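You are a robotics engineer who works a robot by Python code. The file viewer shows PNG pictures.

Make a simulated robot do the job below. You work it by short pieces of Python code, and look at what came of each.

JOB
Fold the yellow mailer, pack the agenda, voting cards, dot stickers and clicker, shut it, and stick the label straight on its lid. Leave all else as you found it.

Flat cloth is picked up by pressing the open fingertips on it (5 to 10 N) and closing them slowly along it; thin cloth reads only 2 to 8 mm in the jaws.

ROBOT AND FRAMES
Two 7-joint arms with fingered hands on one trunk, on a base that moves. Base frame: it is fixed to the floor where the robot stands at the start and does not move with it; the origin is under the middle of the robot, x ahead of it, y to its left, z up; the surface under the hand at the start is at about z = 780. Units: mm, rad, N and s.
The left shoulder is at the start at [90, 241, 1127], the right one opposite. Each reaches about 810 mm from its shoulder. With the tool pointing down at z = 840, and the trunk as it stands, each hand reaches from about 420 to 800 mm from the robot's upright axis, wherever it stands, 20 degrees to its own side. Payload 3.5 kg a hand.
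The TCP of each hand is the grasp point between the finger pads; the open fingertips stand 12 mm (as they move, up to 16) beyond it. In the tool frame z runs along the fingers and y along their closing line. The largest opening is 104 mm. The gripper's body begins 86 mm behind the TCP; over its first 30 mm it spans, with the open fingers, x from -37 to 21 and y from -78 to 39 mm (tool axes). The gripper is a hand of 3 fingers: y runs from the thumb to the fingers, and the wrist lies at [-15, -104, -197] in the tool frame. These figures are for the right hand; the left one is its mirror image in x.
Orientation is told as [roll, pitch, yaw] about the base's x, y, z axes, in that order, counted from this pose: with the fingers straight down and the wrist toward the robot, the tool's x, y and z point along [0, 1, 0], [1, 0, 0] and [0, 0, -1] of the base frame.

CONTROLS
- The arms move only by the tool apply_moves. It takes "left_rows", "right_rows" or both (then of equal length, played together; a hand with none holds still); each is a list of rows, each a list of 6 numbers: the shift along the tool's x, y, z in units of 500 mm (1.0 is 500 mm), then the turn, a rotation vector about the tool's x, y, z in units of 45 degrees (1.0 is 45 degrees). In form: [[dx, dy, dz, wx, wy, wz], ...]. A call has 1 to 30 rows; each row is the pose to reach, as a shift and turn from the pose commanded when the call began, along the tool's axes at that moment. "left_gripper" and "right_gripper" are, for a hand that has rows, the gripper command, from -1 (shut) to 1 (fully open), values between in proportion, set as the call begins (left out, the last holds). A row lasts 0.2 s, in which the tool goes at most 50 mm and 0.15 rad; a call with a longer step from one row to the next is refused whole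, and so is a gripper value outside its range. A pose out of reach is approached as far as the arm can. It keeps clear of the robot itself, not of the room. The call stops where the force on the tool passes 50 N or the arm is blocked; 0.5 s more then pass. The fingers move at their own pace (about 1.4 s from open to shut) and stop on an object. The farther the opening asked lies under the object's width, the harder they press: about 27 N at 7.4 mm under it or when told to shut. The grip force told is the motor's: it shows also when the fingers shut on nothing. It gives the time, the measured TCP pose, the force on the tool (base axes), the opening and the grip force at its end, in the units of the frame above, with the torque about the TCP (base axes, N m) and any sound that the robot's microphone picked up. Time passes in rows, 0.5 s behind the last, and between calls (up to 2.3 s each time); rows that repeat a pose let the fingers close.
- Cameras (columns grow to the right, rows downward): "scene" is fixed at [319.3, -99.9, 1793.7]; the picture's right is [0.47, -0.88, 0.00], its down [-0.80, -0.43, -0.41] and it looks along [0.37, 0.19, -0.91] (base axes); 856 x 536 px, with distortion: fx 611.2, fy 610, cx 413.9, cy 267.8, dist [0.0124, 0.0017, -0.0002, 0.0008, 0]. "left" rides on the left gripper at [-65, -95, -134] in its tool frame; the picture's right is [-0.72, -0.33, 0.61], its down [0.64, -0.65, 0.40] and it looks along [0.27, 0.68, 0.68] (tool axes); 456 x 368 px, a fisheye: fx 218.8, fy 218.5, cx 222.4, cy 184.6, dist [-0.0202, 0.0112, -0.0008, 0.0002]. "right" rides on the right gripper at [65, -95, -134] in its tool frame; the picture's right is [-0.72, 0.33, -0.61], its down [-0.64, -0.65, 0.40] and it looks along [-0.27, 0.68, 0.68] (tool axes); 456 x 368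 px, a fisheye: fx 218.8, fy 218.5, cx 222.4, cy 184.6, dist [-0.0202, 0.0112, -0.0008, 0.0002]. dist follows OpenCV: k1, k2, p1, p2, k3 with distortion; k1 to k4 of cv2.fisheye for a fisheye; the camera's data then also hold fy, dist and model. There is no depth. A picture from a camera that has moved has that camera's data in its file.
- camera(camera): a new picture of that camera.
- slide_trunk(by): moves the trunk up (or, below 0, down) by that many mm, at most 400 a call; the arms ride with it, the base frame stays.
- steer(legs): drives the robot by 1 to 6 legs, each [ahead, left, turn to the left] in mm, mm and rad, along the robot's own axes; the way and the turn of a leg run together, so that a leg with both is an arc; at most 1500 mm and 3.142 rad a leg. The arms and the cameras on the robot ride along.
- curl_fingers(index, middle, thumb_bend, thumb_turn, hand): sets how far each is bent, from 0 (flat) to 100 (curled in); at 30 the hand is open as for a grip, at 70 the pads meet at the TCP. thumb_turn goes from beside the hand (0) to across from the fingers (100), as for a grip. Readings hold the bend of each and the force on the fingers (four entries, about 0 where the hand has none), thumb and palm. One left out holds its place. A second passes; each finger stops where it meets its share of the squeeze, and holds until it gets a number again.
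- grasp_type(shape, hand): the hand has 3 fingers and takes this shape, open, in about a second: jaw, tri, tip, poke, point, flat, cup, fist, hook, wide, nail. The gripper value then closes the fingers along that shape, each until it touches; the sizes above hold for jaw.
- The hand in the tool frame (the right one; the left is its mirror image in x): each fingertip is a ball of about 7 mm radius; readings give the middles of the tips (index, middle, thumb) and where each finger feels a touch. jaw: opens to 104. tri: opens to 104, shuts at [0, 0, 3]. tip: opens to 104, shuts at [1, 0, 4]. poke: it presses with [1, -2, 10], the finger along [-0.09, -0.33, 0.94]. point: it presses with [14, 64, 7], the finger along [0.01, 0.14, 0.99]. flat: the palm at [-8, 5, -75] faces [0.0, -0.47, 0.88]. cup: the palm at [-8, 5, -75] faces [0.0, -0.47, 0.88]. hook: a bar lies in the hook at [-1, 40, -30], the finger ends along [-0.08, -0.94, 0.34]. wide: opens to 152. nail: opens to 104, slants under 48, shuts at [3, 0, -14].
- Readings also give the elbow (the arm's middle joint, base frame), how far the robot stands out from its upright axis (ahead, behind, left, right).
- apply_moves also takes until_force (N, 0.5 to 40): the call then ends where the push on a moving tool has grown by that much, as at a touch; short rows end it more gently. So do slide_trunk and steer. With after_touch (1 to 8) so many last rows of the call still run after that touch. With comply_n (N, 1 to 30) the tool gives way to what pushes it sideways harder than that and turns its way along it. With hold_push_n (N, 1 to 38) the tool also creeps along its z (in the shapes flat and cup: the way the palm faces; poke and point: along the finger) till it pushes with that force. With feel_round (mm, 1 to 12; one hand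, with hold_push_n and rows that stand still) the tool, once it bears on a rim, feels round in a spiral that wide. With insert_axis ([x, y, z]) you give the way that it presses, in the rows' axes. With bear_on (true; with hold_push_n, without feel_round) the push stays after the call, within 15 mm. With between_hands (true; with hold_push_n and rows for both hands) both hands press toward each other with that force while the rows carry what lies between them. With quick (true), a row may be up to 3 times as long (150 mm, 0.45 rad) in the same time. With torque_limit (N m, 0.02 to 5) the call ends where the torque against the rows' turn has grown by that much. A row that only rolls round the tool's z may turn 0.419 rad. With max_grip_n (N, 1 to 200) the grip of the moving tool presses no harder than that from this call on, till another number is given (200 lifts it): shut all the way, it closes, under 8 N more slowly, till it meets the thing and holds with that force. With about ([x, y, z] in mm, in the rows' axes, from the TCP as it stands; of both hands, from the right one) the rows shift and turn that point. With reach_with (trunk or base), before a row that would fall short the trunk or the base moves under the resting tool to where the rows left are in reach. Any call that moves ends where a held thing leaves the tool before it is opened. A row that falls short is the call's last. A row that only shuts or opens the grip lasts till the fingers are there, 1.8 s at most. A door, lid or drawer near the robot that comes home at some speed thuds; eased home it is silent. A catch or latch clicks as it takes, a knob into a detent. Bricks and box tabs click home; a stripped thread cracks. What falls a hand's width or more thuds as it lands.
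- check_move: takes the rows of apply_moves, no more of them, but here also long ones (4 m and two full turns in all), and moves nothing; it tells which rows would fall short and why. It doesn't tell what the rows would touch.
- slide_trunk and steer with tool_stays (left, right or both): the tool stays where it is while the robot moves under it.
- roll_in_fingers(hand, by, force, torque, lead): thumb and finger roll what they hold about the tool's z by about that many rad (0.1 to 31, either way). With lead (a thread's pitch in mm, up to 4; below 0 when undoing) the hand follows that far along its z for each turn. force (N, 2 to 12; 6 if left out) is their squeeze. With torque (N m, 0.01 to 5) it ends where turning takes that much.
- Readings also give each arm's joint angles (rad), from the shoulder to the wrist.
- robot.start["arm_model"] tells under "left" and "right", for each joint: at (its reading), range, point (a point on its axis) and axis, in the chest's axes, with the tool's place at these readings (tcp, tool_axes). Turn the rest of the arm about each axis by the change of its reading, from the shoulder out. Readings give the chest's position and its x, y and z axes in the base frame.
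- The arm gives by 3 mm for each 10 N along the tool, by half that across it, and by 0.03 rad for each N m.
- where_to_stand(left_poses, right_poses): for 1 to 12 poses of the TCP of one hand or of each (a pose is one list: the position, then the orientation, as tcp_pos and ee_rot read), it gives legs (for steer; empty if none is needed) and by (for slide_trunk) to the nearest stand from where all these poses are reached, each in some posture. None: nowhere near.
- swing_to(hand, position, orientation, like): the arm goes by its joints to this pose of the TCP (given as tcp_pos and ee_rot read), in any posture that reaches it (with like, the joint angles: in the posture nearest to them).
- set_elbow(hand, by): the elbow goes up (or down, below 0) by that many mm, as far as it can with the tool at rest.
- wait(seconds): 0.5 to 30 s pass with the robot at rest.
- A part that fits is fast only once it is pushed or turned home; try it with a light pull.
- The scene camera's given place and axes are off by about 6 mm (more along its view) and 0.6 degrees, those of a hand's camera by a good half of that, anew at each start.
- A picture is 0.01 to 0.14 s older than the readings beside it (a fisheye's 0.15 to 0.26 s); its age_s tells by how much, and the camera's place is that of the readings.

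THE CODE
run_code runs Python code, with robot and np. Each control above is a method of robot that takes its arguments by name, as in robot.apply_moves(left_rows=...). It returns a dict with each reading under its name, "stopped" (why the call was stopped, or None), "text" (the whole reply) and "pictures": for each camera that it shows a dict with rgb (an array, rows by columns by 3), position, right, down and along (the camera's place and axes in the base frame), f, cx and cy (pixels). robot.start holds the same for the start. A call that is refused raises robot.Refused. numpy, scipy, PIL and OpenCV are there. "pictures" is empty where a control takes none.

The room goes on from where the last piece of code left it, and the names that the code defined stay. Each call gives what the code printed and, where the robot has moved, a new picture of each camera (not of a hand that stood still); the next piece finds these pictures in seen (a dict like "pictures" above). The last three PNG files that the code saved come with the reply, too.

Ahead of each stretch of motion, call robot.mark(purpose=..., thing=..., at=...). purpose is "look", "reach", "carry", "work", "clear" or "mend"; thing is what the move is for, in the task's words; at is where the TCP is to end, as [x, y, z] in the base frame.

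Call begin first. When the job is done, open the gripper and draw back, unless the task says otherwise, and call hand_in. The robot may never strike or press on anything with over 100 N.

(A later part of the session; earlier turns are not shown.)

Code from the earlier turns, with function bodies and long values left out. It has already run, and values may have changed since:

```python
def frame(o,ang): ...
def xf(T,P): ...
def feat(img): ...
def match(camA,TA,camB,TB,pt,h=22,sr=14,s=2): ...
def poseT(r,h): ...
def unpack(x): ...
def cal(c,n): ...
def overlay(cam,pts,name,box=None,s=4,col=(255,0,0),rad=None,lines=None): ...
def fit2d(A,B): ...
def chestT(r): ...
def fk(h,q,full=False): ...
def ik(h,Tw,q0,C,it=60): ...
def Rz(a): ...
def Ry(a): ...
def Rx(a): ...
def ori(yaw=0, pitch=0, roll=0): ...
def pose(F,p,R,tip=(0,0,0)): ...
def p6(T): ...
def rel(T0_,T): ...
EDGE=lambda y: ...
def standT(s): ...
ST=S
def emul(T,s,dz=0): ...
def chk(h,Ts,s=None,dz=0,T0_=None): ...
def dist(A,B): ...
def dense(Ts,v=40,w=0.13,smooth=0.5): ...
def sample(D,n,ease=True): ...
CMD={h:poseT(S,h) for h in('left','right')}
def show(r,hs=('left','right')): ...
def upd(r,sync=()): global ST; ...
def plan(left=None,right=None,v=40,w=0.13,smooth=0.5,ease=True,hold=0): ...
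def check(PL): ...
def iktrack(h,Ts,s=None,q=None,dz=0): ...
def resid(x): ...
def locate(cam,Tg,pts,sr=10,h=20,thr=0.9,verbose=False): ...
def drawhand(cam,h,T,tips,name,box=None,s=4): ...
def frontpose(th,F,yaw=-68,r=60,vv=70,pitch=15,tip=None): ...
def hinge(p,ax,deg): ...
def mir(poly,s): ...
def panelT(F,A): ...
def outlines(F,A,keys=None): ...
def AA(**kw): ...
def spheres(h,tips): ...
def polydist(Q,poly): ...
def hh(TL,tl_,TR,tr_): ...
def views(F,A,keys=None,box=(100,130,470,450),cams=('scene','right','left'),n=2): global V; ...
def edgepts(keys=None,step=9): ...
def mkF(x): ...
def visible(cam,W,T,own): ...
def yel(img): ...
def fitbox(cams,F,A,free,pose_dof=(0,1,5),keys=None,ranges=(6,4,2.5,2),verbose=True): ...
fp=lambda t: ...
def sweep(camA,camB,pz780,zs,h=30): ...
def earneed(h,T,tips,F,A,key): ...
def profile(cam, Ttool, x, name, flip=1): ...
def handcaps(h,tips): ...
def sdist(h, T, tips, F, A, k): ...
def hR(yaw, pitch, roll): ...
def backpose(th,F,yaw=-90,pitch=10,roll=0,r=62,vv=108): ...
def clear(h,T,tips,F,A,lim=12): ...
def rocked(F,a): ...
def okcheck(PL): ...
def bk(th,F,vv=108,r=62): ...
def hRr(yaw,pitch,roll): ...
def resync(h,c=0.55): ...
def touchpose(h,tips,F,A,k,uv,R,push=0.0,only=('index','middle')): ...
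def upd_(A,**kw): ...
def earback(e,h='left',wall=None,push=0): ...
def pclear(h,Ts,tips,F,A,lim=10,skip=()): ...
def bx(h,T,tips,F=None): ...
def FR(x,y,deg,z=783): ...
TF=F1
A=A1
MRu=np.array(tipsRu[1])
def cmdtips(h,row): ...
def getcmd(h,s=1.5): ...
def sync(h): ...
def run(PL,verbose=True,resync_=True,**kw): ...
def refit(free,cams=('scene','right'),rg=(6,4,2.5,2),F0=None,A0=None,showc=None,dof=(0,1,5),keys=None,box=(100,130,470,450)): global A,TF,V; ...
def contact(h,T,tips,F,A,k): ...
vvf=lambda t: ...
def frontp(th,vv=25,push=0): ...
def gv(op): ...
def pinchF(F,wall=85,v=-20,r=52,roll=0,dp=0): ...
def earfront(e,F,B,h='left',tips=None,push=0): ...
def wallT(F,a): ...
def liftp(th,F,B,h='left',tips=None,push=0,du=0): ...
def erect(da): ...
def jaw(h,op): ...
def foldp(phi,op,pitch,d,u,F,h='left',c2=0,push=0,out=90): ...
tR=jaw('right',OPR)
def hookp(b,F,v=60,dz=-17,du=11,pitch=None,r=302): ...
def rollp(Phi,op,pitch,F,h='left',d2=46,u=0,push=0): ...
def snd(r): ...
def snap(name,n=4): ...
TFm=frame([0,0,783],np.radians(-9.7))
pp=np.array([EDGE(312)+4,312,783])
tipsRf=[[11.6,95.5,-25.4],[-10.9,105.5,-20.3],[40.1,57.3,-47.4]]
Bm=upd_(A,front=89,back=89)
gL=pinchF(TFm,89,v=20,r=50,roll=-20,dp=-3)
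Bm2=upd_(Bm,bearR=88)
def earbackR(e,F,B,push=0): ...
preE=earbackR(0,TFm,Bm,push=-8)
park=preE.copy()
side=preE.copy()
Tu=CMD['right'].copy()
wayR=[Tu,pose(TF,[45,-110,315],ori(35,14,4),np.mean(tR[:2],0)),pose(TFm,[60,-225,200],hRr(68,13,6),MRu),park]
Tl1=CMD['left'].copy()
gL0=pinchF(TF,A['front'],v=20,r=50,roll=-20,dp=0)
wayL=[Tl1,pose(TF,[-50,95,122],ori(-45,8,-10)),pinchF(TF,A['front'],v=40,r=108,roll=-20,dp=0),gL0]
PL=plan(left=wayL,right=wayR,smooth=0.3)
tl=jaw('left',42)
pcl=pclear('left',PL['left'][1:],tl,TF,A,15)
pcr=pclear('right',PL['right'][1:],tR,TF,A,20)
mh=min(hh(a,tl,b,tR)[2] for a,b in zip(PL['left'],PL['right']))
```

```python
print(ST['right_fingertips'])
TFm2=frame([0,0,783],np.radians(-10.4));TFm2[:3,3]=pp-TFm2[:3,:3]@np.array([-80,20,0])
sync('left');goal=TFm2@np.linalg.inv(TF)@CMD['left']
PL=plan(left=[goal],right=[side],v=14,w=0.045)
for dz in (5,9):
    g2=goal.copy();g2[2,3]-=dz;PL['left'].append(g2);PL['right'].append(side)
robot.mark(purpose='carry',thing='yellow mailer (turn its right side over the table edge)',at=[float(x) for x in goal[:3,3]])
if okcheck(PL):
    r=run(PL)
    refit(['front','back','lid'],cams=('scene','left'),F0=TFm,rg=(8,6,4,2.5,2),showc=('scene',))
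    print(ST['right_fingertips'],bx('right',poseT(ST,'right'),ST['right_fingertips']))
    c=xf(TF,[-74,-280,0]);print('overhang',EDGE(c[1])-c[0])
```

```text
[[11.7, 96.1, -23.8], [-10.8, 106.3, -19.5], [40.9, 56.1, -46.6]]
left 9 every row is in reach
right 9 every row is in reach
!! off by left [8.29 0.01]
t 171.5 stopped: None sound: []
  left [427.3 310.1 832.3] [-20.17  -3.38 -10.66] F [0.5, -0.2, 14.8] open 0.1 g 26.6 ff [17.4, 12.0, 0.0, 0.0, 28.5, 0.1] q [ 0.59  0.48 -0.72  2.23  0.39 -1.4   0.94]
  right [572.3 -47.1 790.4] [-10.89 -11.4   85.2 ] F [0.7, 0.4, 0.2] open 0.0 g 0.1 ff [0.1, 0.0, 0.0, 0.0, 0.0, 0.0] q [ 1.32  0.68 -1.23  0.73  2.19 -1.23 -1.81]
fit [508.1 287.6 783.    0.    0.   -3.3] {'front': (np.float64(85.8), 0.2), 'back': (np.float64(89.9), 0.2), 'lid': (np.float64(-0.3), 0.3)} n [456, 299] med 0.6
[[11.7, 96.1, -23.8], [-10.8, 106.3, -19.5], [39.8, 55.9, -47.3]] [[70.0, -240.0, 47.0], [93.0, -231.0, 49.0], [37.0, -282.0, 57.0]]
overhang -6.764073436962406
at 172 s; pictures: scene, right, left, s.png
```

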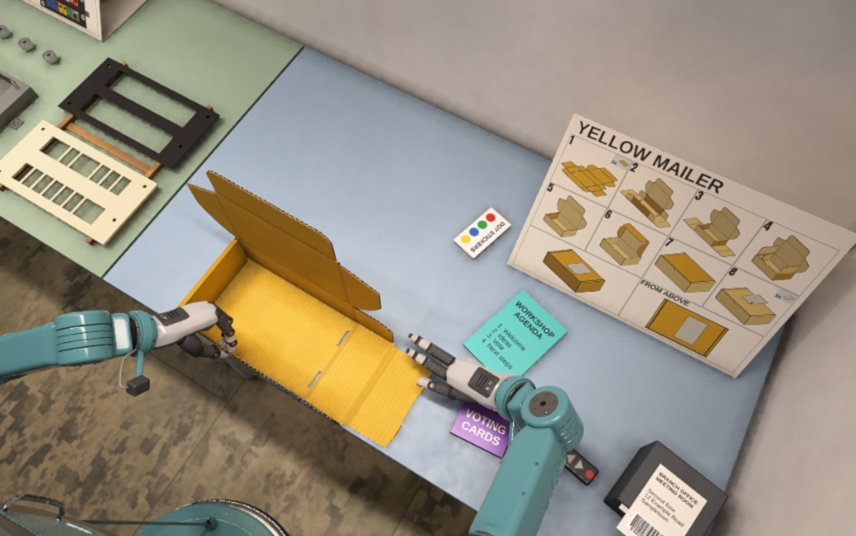

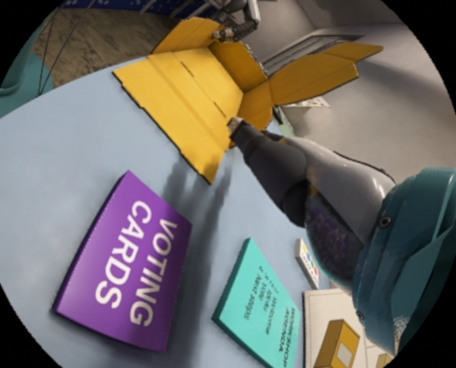

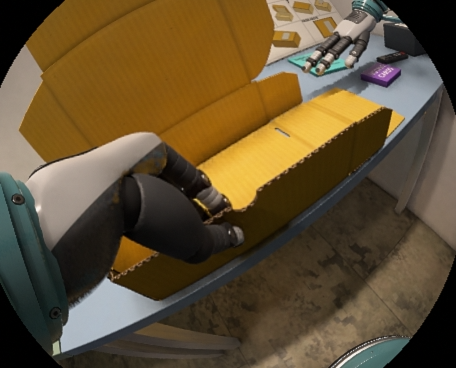

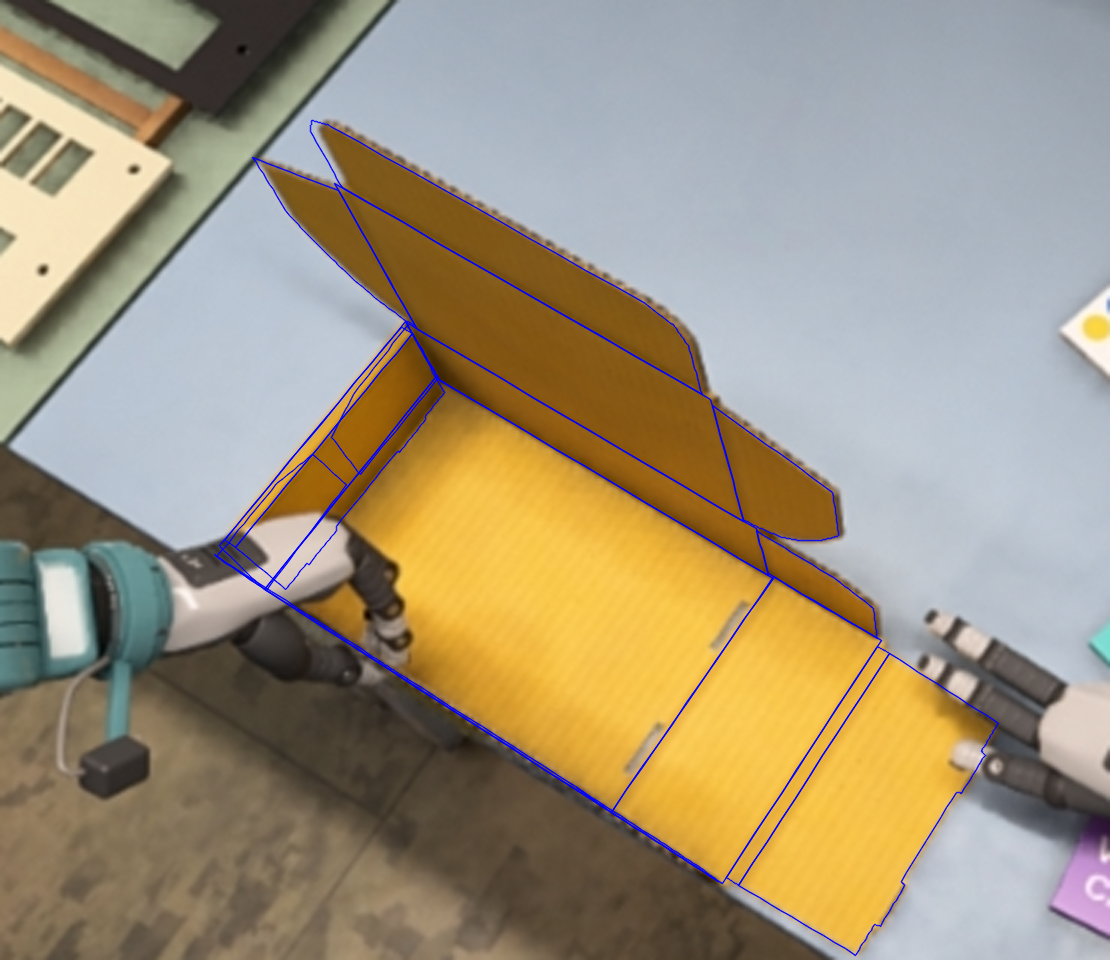

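```python
tipsRf=[list(map(float,t)) for t in ST['right_fingertips']]
def boxabout(F,dyaw,p=(-80,20,0)):
    c=xf(F,p);M=np.eye(4);M[:3,:3]=Rz(dyaw);M[:3,3]=c-M[:3,:3]@c;return M@F
def earbackR(e,F,B,push=0,dy=0):
    B=dict(B);B['bearR']=e
    yaw=np.interp(e,[0,40,90,178],[87,88,86,70])+dy;pitch=np.interp(e,[0,90,178],[12,10,8]);roll=np.interp(e,[0,50,178],[12,0,-10])
    return touchpose('right',tipsRf,F,B,'bearR',(80+np.interp(e,[0,60,178],[34,34,36]),-(121+np.interp(e,[0,40,120,178],[50,46,48,50]))),hR(yaw,pitch,-roll),push)
F2=boxabout(TF,-6.8);c=xf(F2,[-74,-280,0]);print('overhang',EDGE(c[1])-c[0],F2[:3,3])
preE=earbackR(0,TF,A,push=-6,dy=-7);side2=preE.copy();side2[:3,3]+=TF[:3,:3]@np.array([-2,-36,6])
turn=[earbackR(0,boxabout(TF,d),A,push=2,dy=-7-d) for d in (0,-3.4,-6.8)]
print(clear('right',preE,tipsRf,TF,A,20),clear('right',side2,tipsRf,TF,A,20),contact('right',turn[0],tipsRf,TF,A,'bearR'))
PL=plan(right=[side2,preE]+turn,v=16,smooth=0.1)
print(okcheck(PL));iktrack('right',[side2,preE])
print(pclear('right',[CMD['right'],side2,preE],tipsRf,TF,A,12))
```

```text
overhang 28.79320602276107 [504.6 278.5 783. ]
['bearR-index 7'] ['bearR-index 15'] ('index', [128.0, -198.0, -8.0], -0.8)
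right 9 every row is in reach
True
    [ 1.38  0.46 -1.23  0.38  2.18 -1.3  -1.92] 0 0.0 elbow [ 306.  -93. 1033.] wrist [ 566. -159.  955.]
    [ 1.36  0.46 -1.24  0.51  2.17 -1.2  -1.82] 0 0.0 elbow [ 303.  -93. 1026.] wrist [ 571. -123.  949.]
{'bearR-index': (7.0, 1.0)}
at 172 s; pictures: scene
```

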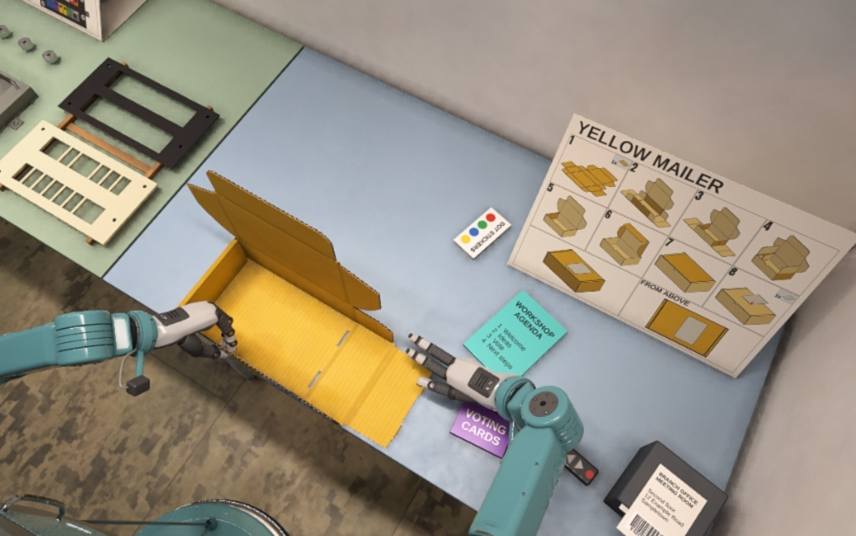

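```python
turn=[earbackR(0,boxabout(TF,d),A,push=p,dy=-7-d) for d,p in ((0,2),(-3.4,4),(-6.8,6))]
PL=plan(right=[side2,preE]+turn,v=16,smooth=0.1);n=len(PL['right'])
Ldown=CMD['left'].copy();Lup=Ldown.copy();Lup[2,3]+=8;Lmid=Ldown.copy();Lmid[2,3]+=4
PL['left']=[Lmid]+[Lup]*(n-1)+[Lmid,Ldown];PL['right']+=[PL['right'][-1]]*2
robot.mark(purpose='work',thing='back-right ear of the yellow mailer',at=[float(x) for x in turn[-1][:3,3]])
if okcheck(PL):
    r=run(PL)
    refit(['front','back','lid','bearR'],cams=('scene','left'),F0=F2,rg=(8,6,4,2.5,2),showc=('scene',))
    print(bx('right',poseT(ST,'right'),ST['right_fingertips']))
    c=xf(TF,[-74,-280,0]);print('overhang',EDGE(c[1])-c[0])
```

```text
right 11 every row is in reach
left 11 every row is in reach
!! off by left [8.84 0.01]
t 174.7 stopped: None sound: []
  right [564.4   0.4 776.9] [-10.71 -11.34  84.63] F [0.9, -0.5, 0.5] open 96.1 g 0.1 ff [0.7, 0.0, 0.1, 0.0, 0.1, 0.1] q [ 1.28  0.7  -1.26  0.94  2.17 -1.07 -1.69]
  left [426.  310.6 832.8] [-20.05  -3.38 -10.6 ] F [-2.0, 2.3, 17.9] open 0.1 g 26.9 ff [17.0, 12.2, 0.0, 0.0, 30.0, 0.0] q [ 0.59  0.48 -0.71  2.23  0.39 -1.41  0.94]
fit [505.4 286.3 783.    0.    0.   -5.3] {'front': (np.float64(86.5), 0.2), 'back': (np.float64(89.5), 0.2), 'lid': (np.float64(-0.1), 0.3), 'bearR': (np.float64(15.5), 0.4)} n [436, 286] med 0.64
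[[69.0, -190.0, 34.0], [92.0, -179.0, 36.0], [37.0, -232.0, 43.0]]
overhang 5.335009231594427
at 175 s; pictures: scene, right, s.png
```

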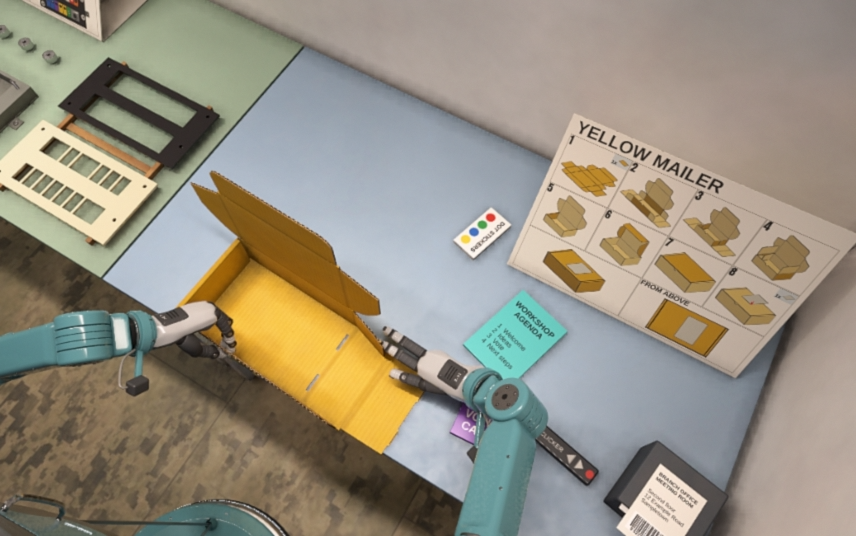

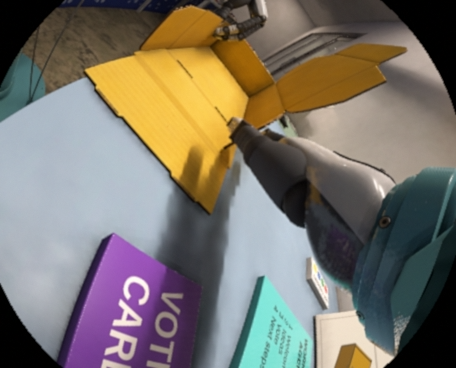

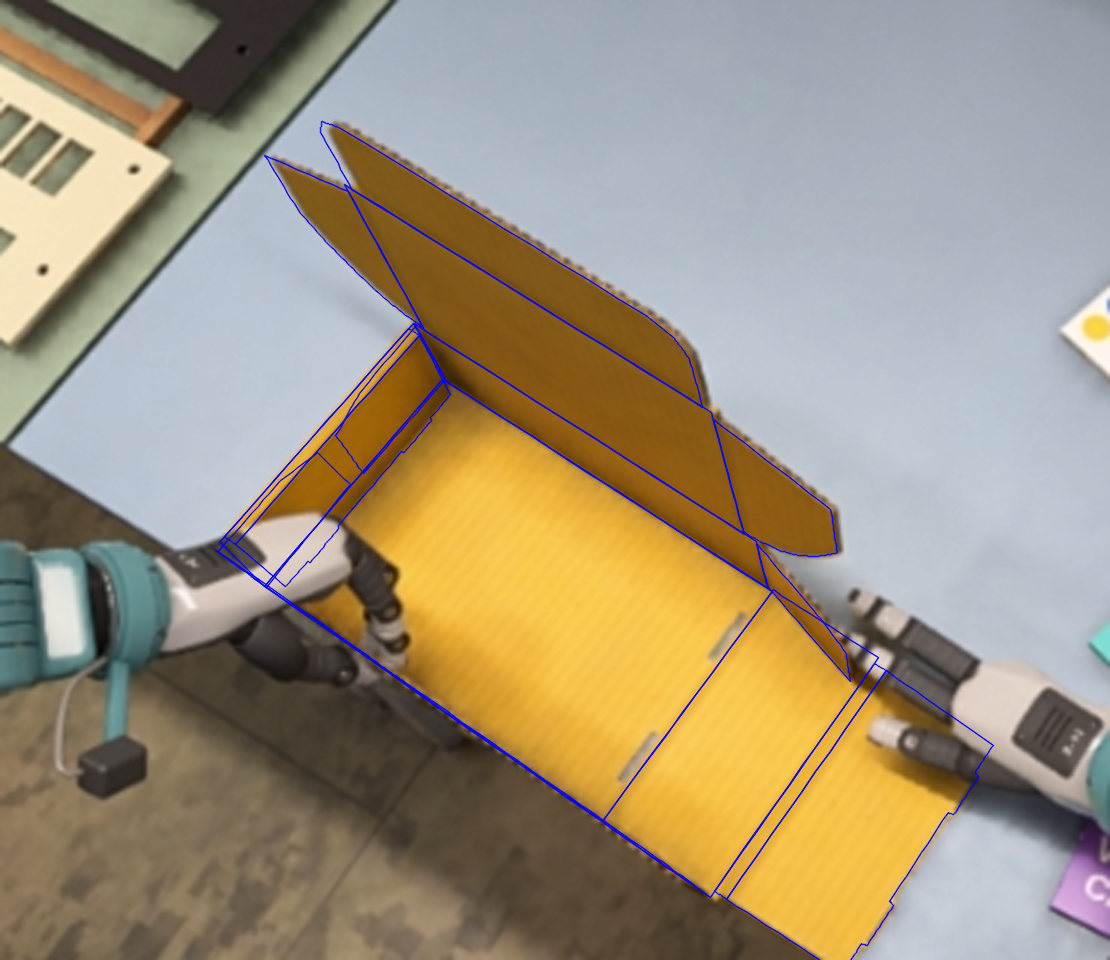

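```python
es=[25,40,58,76,94,112,130,148,164,176]
arc=[earbackR(e,TF,A,push=np.interp(e,[25,176],[1,3])) for e in es]
PL=plan(right=arc,v=22,smooth=0.25)
print(pclear('right',PL['right'],tipsRf,TF,A,10,skip=('bearR',)))
if okcheck(PL):
    r=run(PL)
    refit(['front','back','lid','bearR'],cams=('scene','left'),A0=upd_(A,bearR=174),rg=(4,2.5,2))
    print(bx('right',poseT(ST,'right'),ST['right_fingertips']),ST.get('right_touch'))
```

```text
{'back-middle': (3.0, 1.0)}
right 9 every row is in reach
t 177.0 stopped: None sound: []
  right [501.4 128.1 785.5] [ 8.25 -7.91 58.96] F [-1.9, 0.0, 1.2] open 0.0 g 0.1 ff [0.0, 2.1, 0.0, 0.1, 0.0, 0.0] q [ 1.4   0.76 -1.57  1.52  1.84 -0.63 -0.56]
fit [507.  287.  783.    0.    0.   -4.6] {'front': (np.float64(86.3), 0.2), 'back': (np.float64(89.4), 0.2), 'lid': (np.float64(0.1), 0.3), 'bearR': (np.float64(169.4), 0.6)} n [428, 289] med 0.65
[[41.0, -75.0, 38.0], [62.0, -74.0, 34.0], [-1.0, -101.0, 62.0]] [None, [-13.4, 112.3, -17.5], None]
at 177 s; pictures: scene, right, s.png, l.png
```

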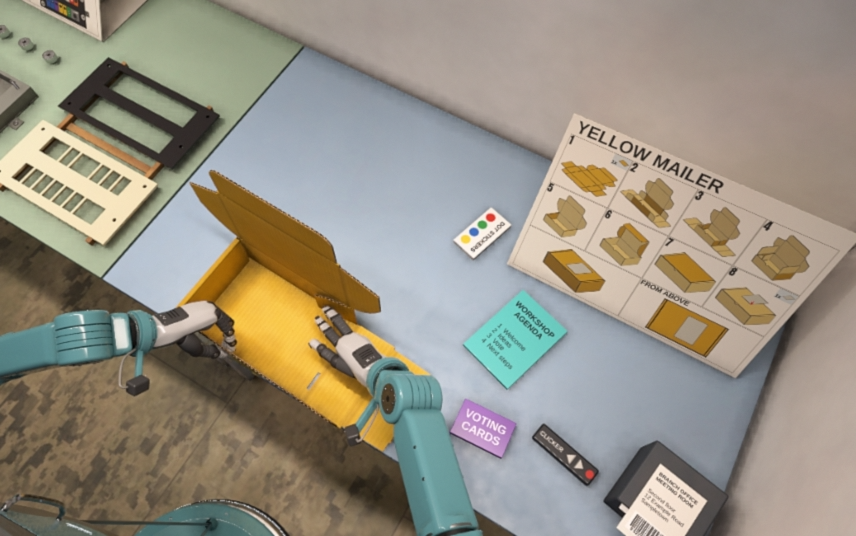

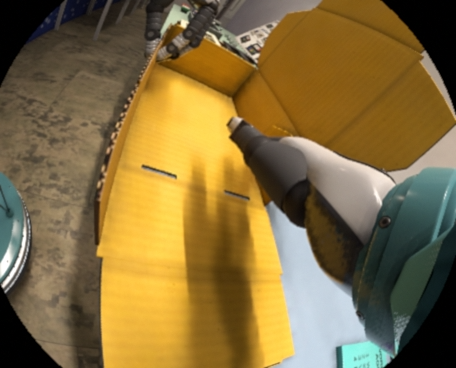

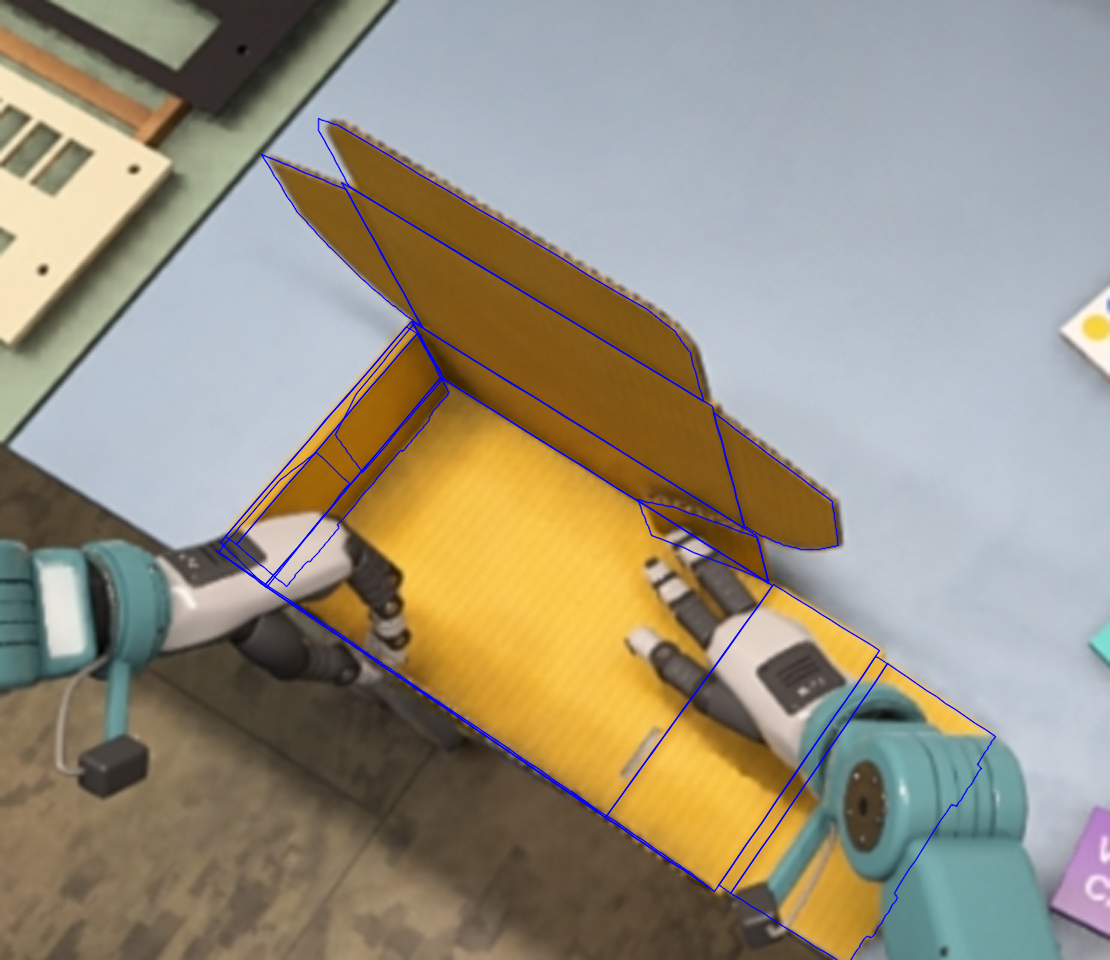

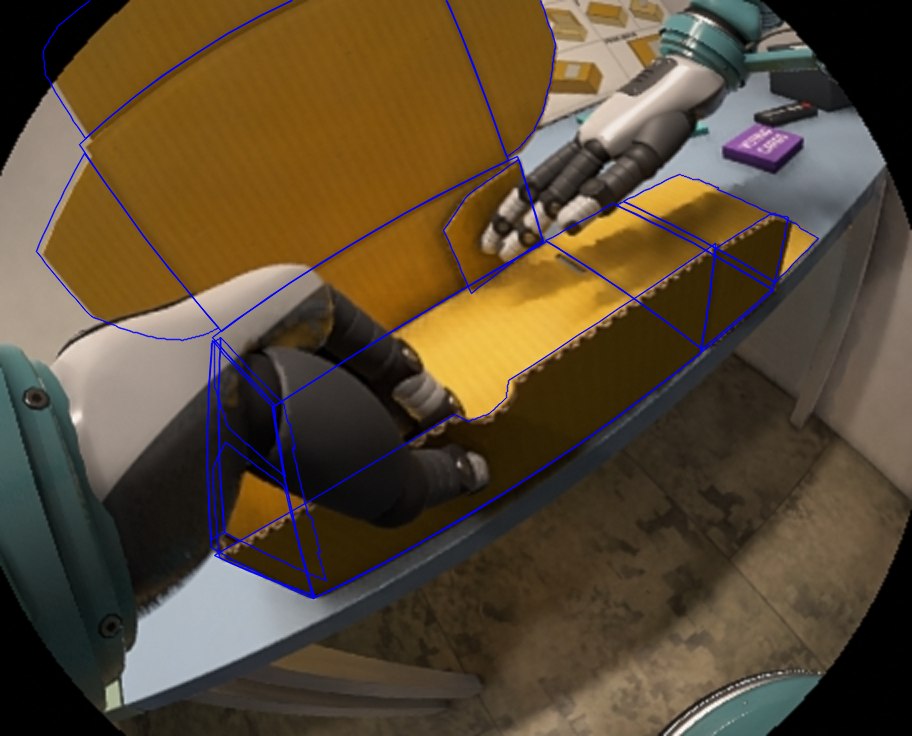

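```python
B=upd_(A,bearR=86)
IR=np.array(tipsRf[0]);MRf=np.array(tipsRf[1])
rel_=[earbackR(e,TF,A) for e in (155,130,105,82)]
via=[pose(TF,[-20,-175,45],hRr(84,8,-3),MRf),pose(TF,[-75,-218,42],hRr(78,6,-4),MRf),pose(TF,[-108,-205,36],hRr(76,4,-5),MRf),earfront(0,TF,B,'right',tipsRf,push=-10)]
es=list(range(0,171,17))
def earfrontR(e,push):
    T=earfront(e,TF,B,'right',tipsRf,push=push);return T
arc=[earfrontR(e,np.interp(e,[0,30,170],[-2,1,3])) for e in es]
c0=CMD['right'].copy()
PLa=plan(right=rel_,v=24,smooth=0.2,ease=False)
CMD['right']=rel_[-1];PLb=plan(right=via,v=34,smooth=0.2,ease=False)
CMD['right']=via[-1];PLc=plan(right=arc,v=22,smooth=0.2);CMD['right']=c0
pc=pclear('right',[rel_[-1]]+PLb['right'],tipsRf,TF,B,14);print(pc)
print(pclear('right',PLc['right'],tipsRf,TF,B,8,skip=('fearR',)))
PL={'right':PLa['right']+PLb['right']+PLc['right']}
robot.mark(purpose='work',thing='front-right ear of the yellow mailer',at=[float(x) for x in arc[-1][:3,3]])
if okcheck(PL) and min(v[0] for k,v in pc.items() if not k.startswith('bearR'))>4:
    r=run(PL)
    refit(['front','back','lid','bearR','fearR'],cams=('scene','left'),A0=upd_(B,fearR=166),rg=(6,4,2.5,2))
    print(bx('right',poseT(ST,'right'),ST['right_fingertips']),ST.get('right_touch'))
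```

```text
{'bearR-middle': (10.0, 0.07), 'fearR-index': (5.0, 0.53), 'fearR-middle': (8.0, 0.73)}
{'front-thumb': (5.0, 0.9)}
right 21 every row is in reach
t 181.8 stopped: None sound: []
  right [432.8 115.4 834.3] [11.23 15.36 85.66] F [0.8, 0.3, -0.8] open 0.0 g 0.1 ff [0.8, 0.1, 0.0, 0.0, 0.0, 0.0] q [ 1.56  0.63 -1.54  1.59  1.76 -1.26 -0.56]
fit [506.7 286.9 783.    0.    0.   -4.7] {'front': (np.float64(85.8), 0.3), 'back': (np.float64(88.8), 0.3), 'lid': (np.float64(0.8), 0.4), 'bearR': (np.float64(87.9), 1.0), 'fearR': (np.float64(166.7), 0.4)} n [387, 273] med 0.64
[[-67.0, -80.0, 49.0], [-45.0, -70.0, 41.0], [-90.0, -109.0, 89.0]] [[17.4, 95.3, -21.1], None, None]
at 182 s; pictures: scene, right, s.png, l.png
```

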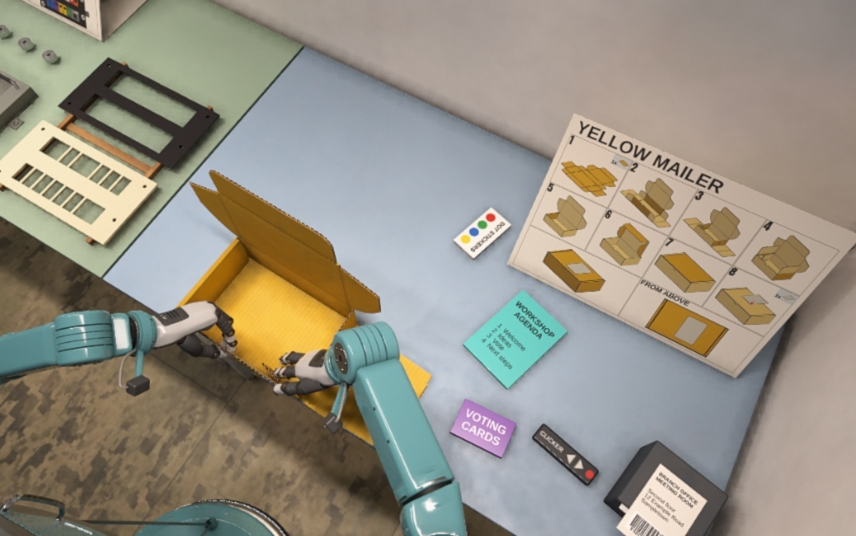

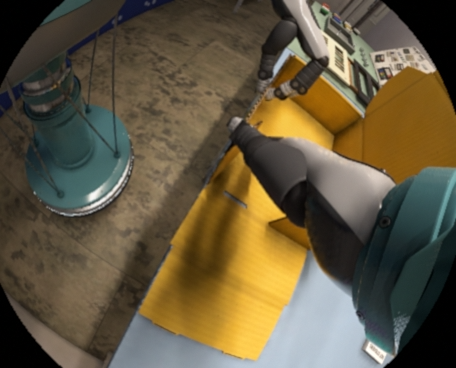

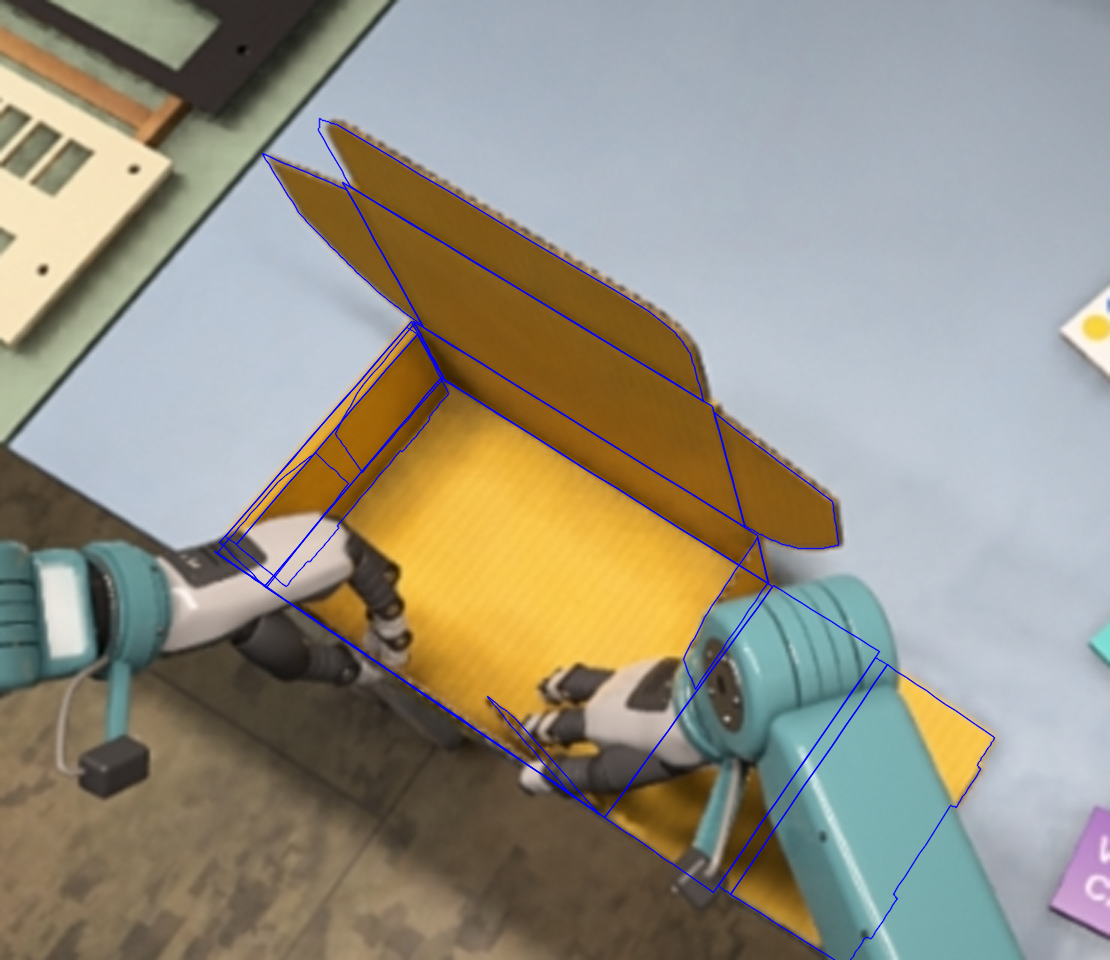

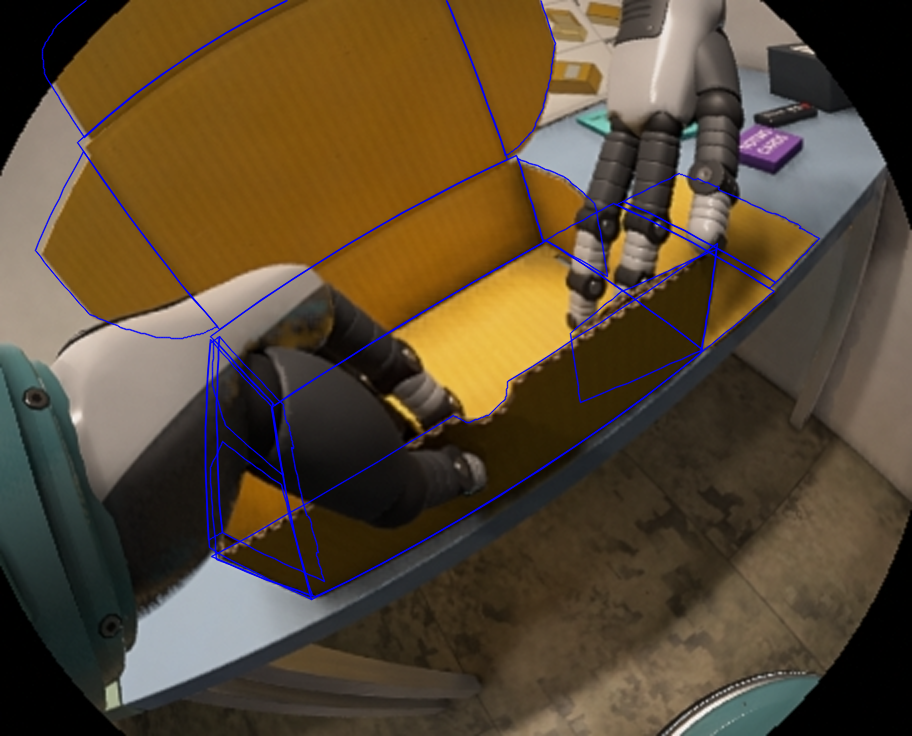

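```python
sync('left');print(ST['left_contact_force'])
Ld=CMD['left'].copy();R0_=CMD['right'].copy()
def rotabout(T,dyaw,dz=0,sh=(0,0,0)):
    M=boxabout(TF,dyaw)@np.linalg.inv(TF);X=M@T;X[2,3]+=dz;X[:3,3]+=TF[:3,:3]@np.array(sh,float);return X
Lr=[rotabout(Ld,0,6),rotabout(Ld,0,10.5)]+[rotabout(Ld,d,10.5) for d in (-1.5,-3,-4.5,-6,-6)]+[rotabout(Ld,-6,5),rotabout(Ld,-6,1)]
Rr_=[rotabout(R0_,0,0,(-2,0,0)),rotabout(R0_,0,0,(-4,0,0))]+[rotabout(R0_,d,0,(-4.5,0,0)) for d in (-1.4,-2.8,-4.2,-5.6,-5.6,-5.6,-5.6)]
PL={'left':Lr,'right':Rr_}
robot.mark(purpose='carry',thing='yellow mailer (turn its right side over the table edge)',at=[float(x) for x in Lr[-1][:3,3]])
if okcheck(PL):
    r=run(PL)
    refit(['front','back','lid','bearR','fearR'],cams=('scene','left'),F0=boxabout(TF,-5),A0=upd_(A,fearR=169),rg=(8,6,4,2.5,2),showc=('scene',))
    c=xf(TF,[-74,-280,0]);print('overhang',EDGE(c[1])-c[0]);c=xf(TF,[-80,20,0]);print('pinch inside by',c[0]-EDGE(c[1]))
```

```text
[-0.5, 1.0, 15.0]
left 9 every row is in reach
right 9 every row is in reach
!! off by left [6.4  0.01]
t 184.2 stopped: None sound: []
  left [426.5 309.3 831.9] [-20.17  -3.27 -16.39] F [-1.3, -0.7, 13.8] open 0.1 g 27.5 ff [13.4, 14.4, 0.0, 0.0, 27.4, 0.0] q [ 0.61  0.51 -0.7   2.21  0.5  -1.35  0.84]
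  right [409.5 116.8 833.3] [11.52 15.47 80.21] F [0.8, -0.3, 0.0] open 96.2 g 0.2 ff [0.5, 0.0, 0.0, 0.0, 0.0, 0.0] q [ 1.55  0.7  -1.55  1.73  1.71 -1.2  -0.39]
fit [497.1 266.9 783.    0.    0.  -20. ] {'front': (np.float64(94.3), 0.3), 'back': (np.float64(97.2), 0.2), 'lid': (np.float64(-10.8), 0.2), 'bearR': (np.float64(121.3), 0.8), 'fearR': (np.float64(162.0), 0.8)} n [314, 240] med 0.61
overhang 80.12884779168365
pinch inside by 5.8908439153392465
at 184 s; pictures: scene, right, left, s.png
```

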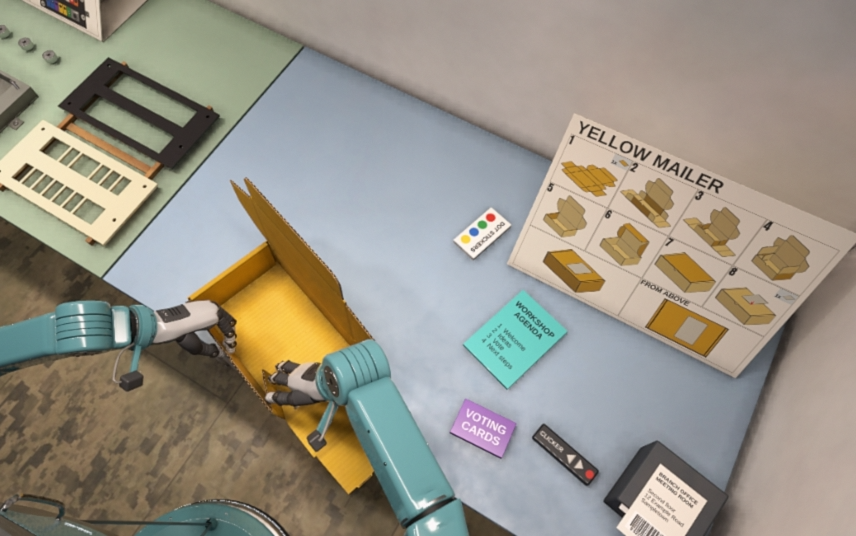

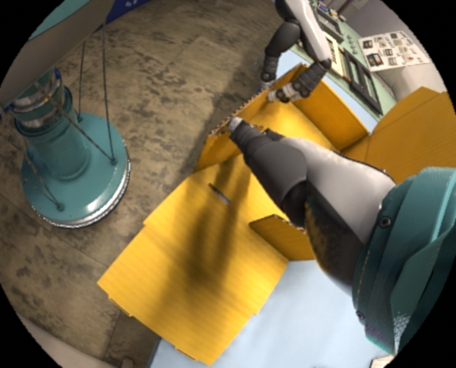

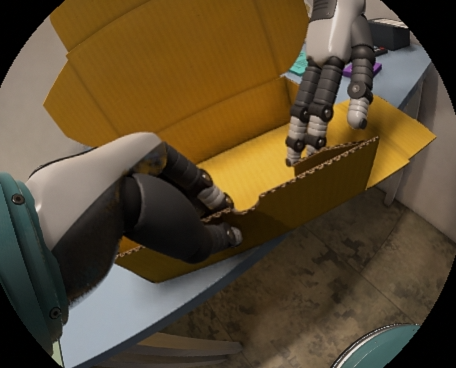

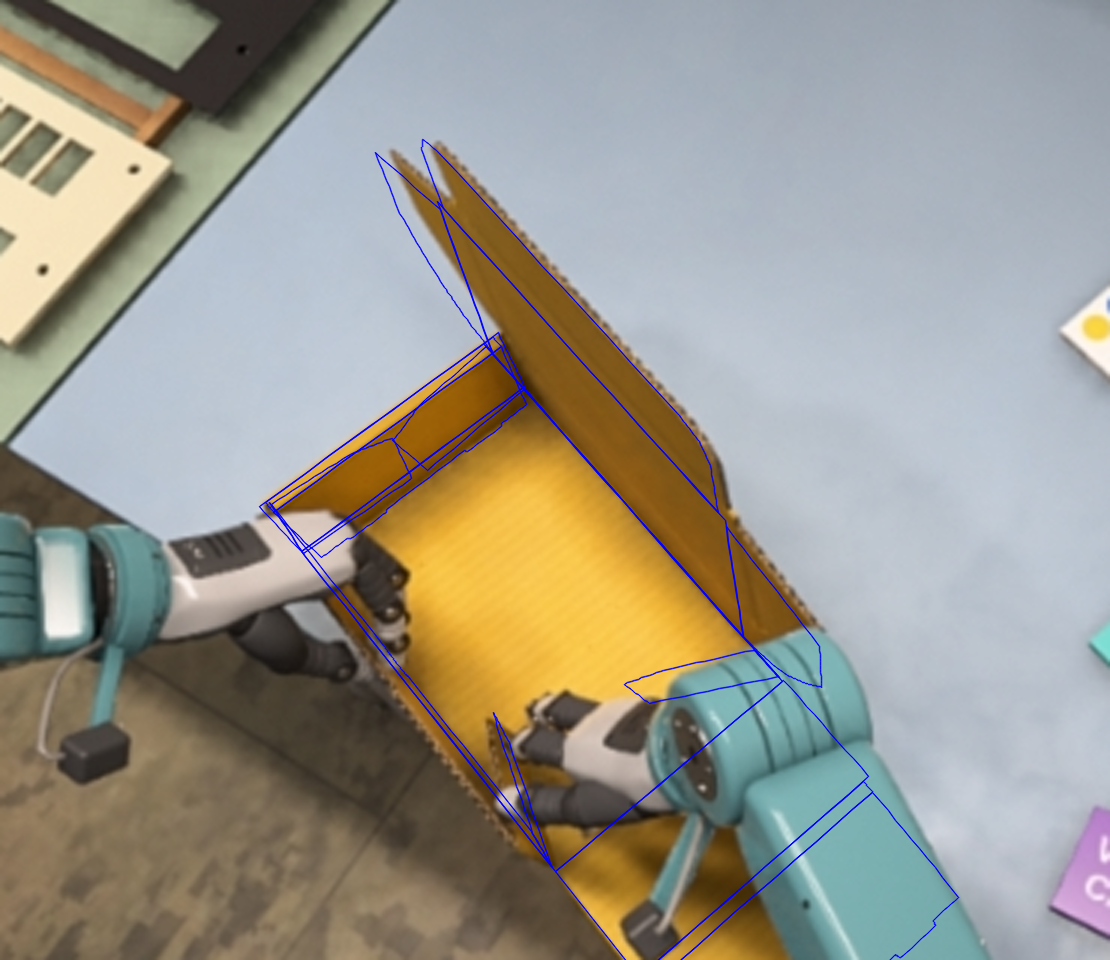

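```python
refit(['front','back','lid','bearR','fearR'],cams=('scene','left','right'),A0=upd_(A,front=86,back=89,lid=0,bearR=87,fearR=160),rg=(4,2.5,2),showc=('scene',))
tipsRf=[list(map(float,t)) for t in ST['right_fingertips']];print(tipsRf);MRf=np.array(tipsRf[1])
B=upd_(A,fearR=86)
def liftR(th,push=0,du=0):
    Bq=upd_(B,outR=th)
    yaw=np.interp(th,[0,30,90],[90,90,92]);pitch=np.interp(th,[0,30,90],[26,24,14]);roll=np.interp(th,[0,30,90],[8,6,0])
    return touchpose('right',tipsRf,TF,Bq,'inR',(np.interp(th,[0,45,90],[-58,-45,-30])+du,-np.interp(th,[0,45,90],[260,254,256])),hR(yaw,pitch,-roll),push)
ths=[-4,0,6,14,24,35,48,62,76,88,95]
for t in ths:
    T=liftR(t);print(t,contact('right',T,tipsRf,TF,upd_(B,outR=t),'inR'),clear('right',T,tipsRf,TF,upd_(B,outR=t),25))
rel_=[earfront(e,TF,B,'right',tipsRf) for e in (150,130,110,90,74)]
via=[pose(TF,[-55,-205,40],hRr(84,10,0),MRf),pose(TF,[-65,-285,28],hRr(88,22,6),MRf),pose(TF,[-60,-305,0],hRr(90,26,8),MRf),pose(TF,[-52,-296,-26],hRr(90,26,8),MRf),liftR(-5)]
via=[pose(TF,[-55,-205,40],hRr(84,10,0),MRf),pose(TF,[-98,-245,20],hRr(88,22,6),MRf),pose(TF,[-98,-252,-30],hRr(90,26,8),MRf),liftR(-5)]
c0=CMD['right'].copy()
PLa=plan(right=rel_,v=22,smooth=0.2,ease=False)
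CMD['right']=rel_[-1];PLb=plan(right=via,v=34,smooth=0.25);CMD['right']=c0
pc=pclear('right',[rel_[-1]]+PLb['right'],tipsRf,TF,B,18);print(pc)
PL={'right':PLa['right']+PLb['right']}
CMD['right']=via[-1];PLc=plan(right=[liftR(t) for t in ths[1:]],v=24,smooth=0.25);CMD['right']=c0
okcheck({'right':PL['right']+PLc['right']})
```

```text
fit [497.  266.4 783.    0.    0.  -20.4] {'front': (np.float64(86.9), 0.2), 'back': (np.float64(91.3), 0.3), 'lid': (np.float64(-2.9), 0.4), 'bearR': (np.float64(84.9), 0.5), 'fearR': (np.float64(159.3), 0.7)} n [306, 281, 301] med 0.58
[[11.1, 95.8, -24.2], [-11.5, 106.1, -20.6], [39.8, 55.9, -47.3]]
-4 ('middle', [-48.0, -284.0, -10.0], 1.2) ['inR-middle 1']
0 ('middle', [-48.0, -285.0, -10.0], 1.2) ['inR-middle 1']
6 ('middle', [-46.0, -286.0, -10.0], 1.1) ['inR-middle 1']
14 ('middle', [-44.0, -286.0, -10.0], 1.1) ['inR-middle 1']
24 ('middle', [-40.0, -252.0, -10.0], 1.2) ['inR-middle 1']
35 ('middle', [-37.0, -251.0, -10.0], 1.2) ['inR-middle 1']
48 ('middle', [-33.0, -251.0, -10.0], 1.2) ['inR-middle 1']
62 ('middle', [-28.0, -252.0, -10.0], 1.2) ['inR-middle 1']
76 ('middle', [-24.0, -254.0, -10.0], 1.2) ['inR-middle 1']
88 ('middle', [-20.0, -255.0, -10.0], 1.2) ['inR-middle 1']
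95 ('middle', [-19.0, -256.0, -10.0], 1.2) ['inR-middle 1']
{'inR-middle': (11.0, 0.87), 'inR-middle1': (12.0, 1.0)}
right 26 every row is in reach
at 184 s; pictures: scene, s.png
```

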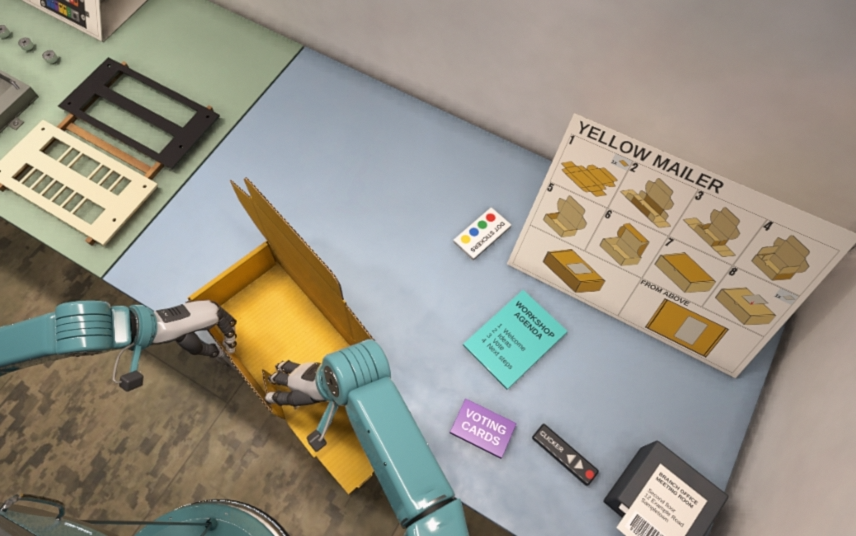

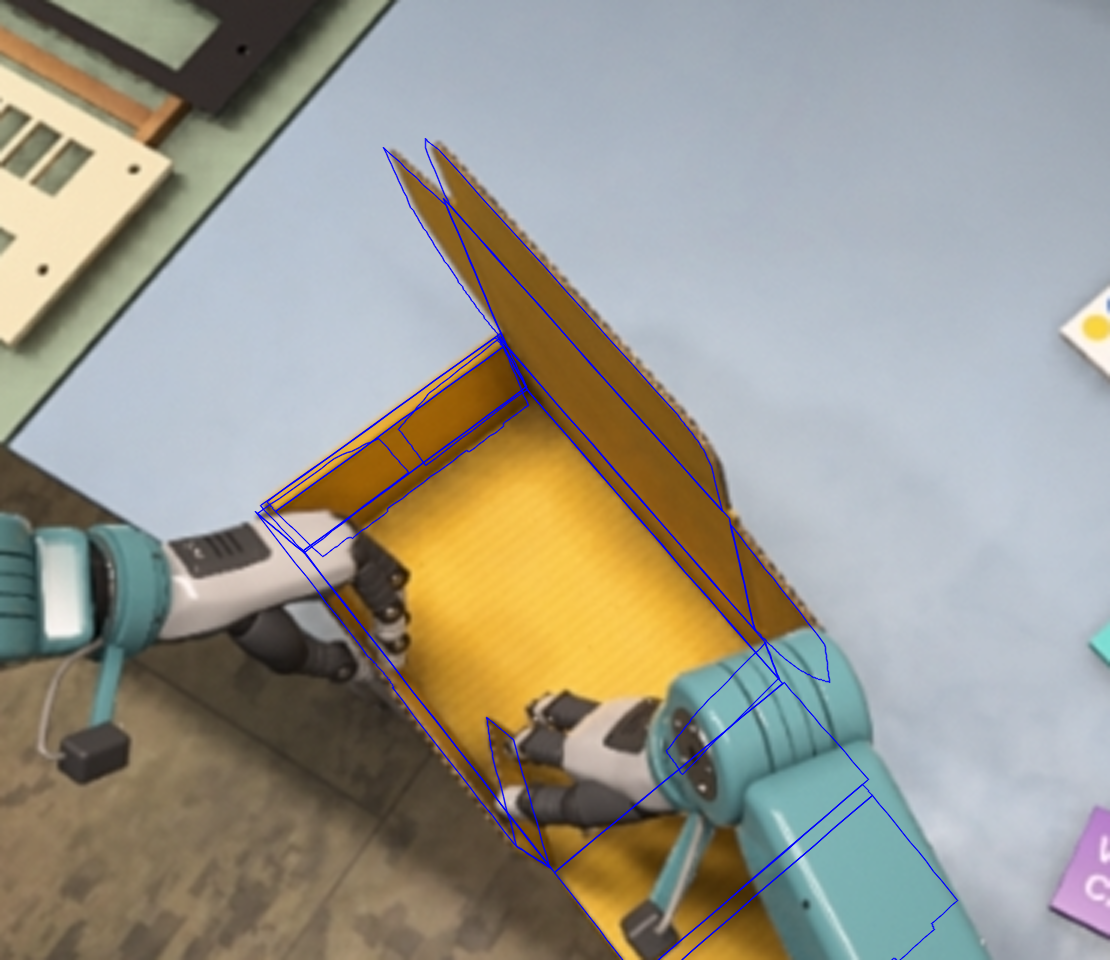

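```python
CMD['right']=via[-1];PLc=plan(right=[liftR(t) for t in (0,6,14,24,35)],v=22,smooth=0.25);CMD['right']=c0
PL={'right':PLa['right']+PLb['right']+PLc['right']}
robot.mark(purpose='work',thing='right side wall of the yellow mailer (raise it)',at=[float(x) for x in liftR(95)[:3,3]])
if okcheck(PL):
    r=run(PL);show(ST,['left']);print(snd(r))
    refit(['front','back','bearR','fearR','outR','topR'],cams=('scene','left'),A0=upd_(B,outR=31,topR=8,bearR=87,fearR=86),rg=(6,4,2.5,2),showc=('left',))
```

```text
right 20 every row is in reach
t 189.2 stopped: None sound: []
  right [345.6 -23.8 786.4] [ -5.84 -22.92  73.63] F [-1.3, -0.1, -1.4] open 0.0 g 0.2 ff [0.0, 1.3, 0.0, 0.0, 0.0, 0.0] q [ 0.27  1.4  -0.64  1.9   2.49 -0.66 -1.78]
t 189.2 stopped: None sound: []
  left [427.8 312.3 831.6] [-20.05  -3.15 -16.33] F [0.8, 2.1, 11.1] open 0.1 g 27.3 ff [13.4, 13.5, 0.0, 0.0, 26.3, 0.1] q [ 0.61  0.52 -0.7   2.21  0.5  -1.35  0.84]
['t: 189.2']
fit [497.3 267.  783.    0.    0.  -20. ] {'front': (np.float64(86.5), 0.2), 'back': (np.float64(91.1), 0.0), 'bearR': (np.float64(86.7), 0.4), 'fearR': (np.float64(89.5), 0.5), 'outR': (np.float64(26.8), 0.8), 'topR': (np.float64(15.3), 1.4)} n [392, 307] med 0.53
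at 189 s; pictures: scene, right, l.png
```

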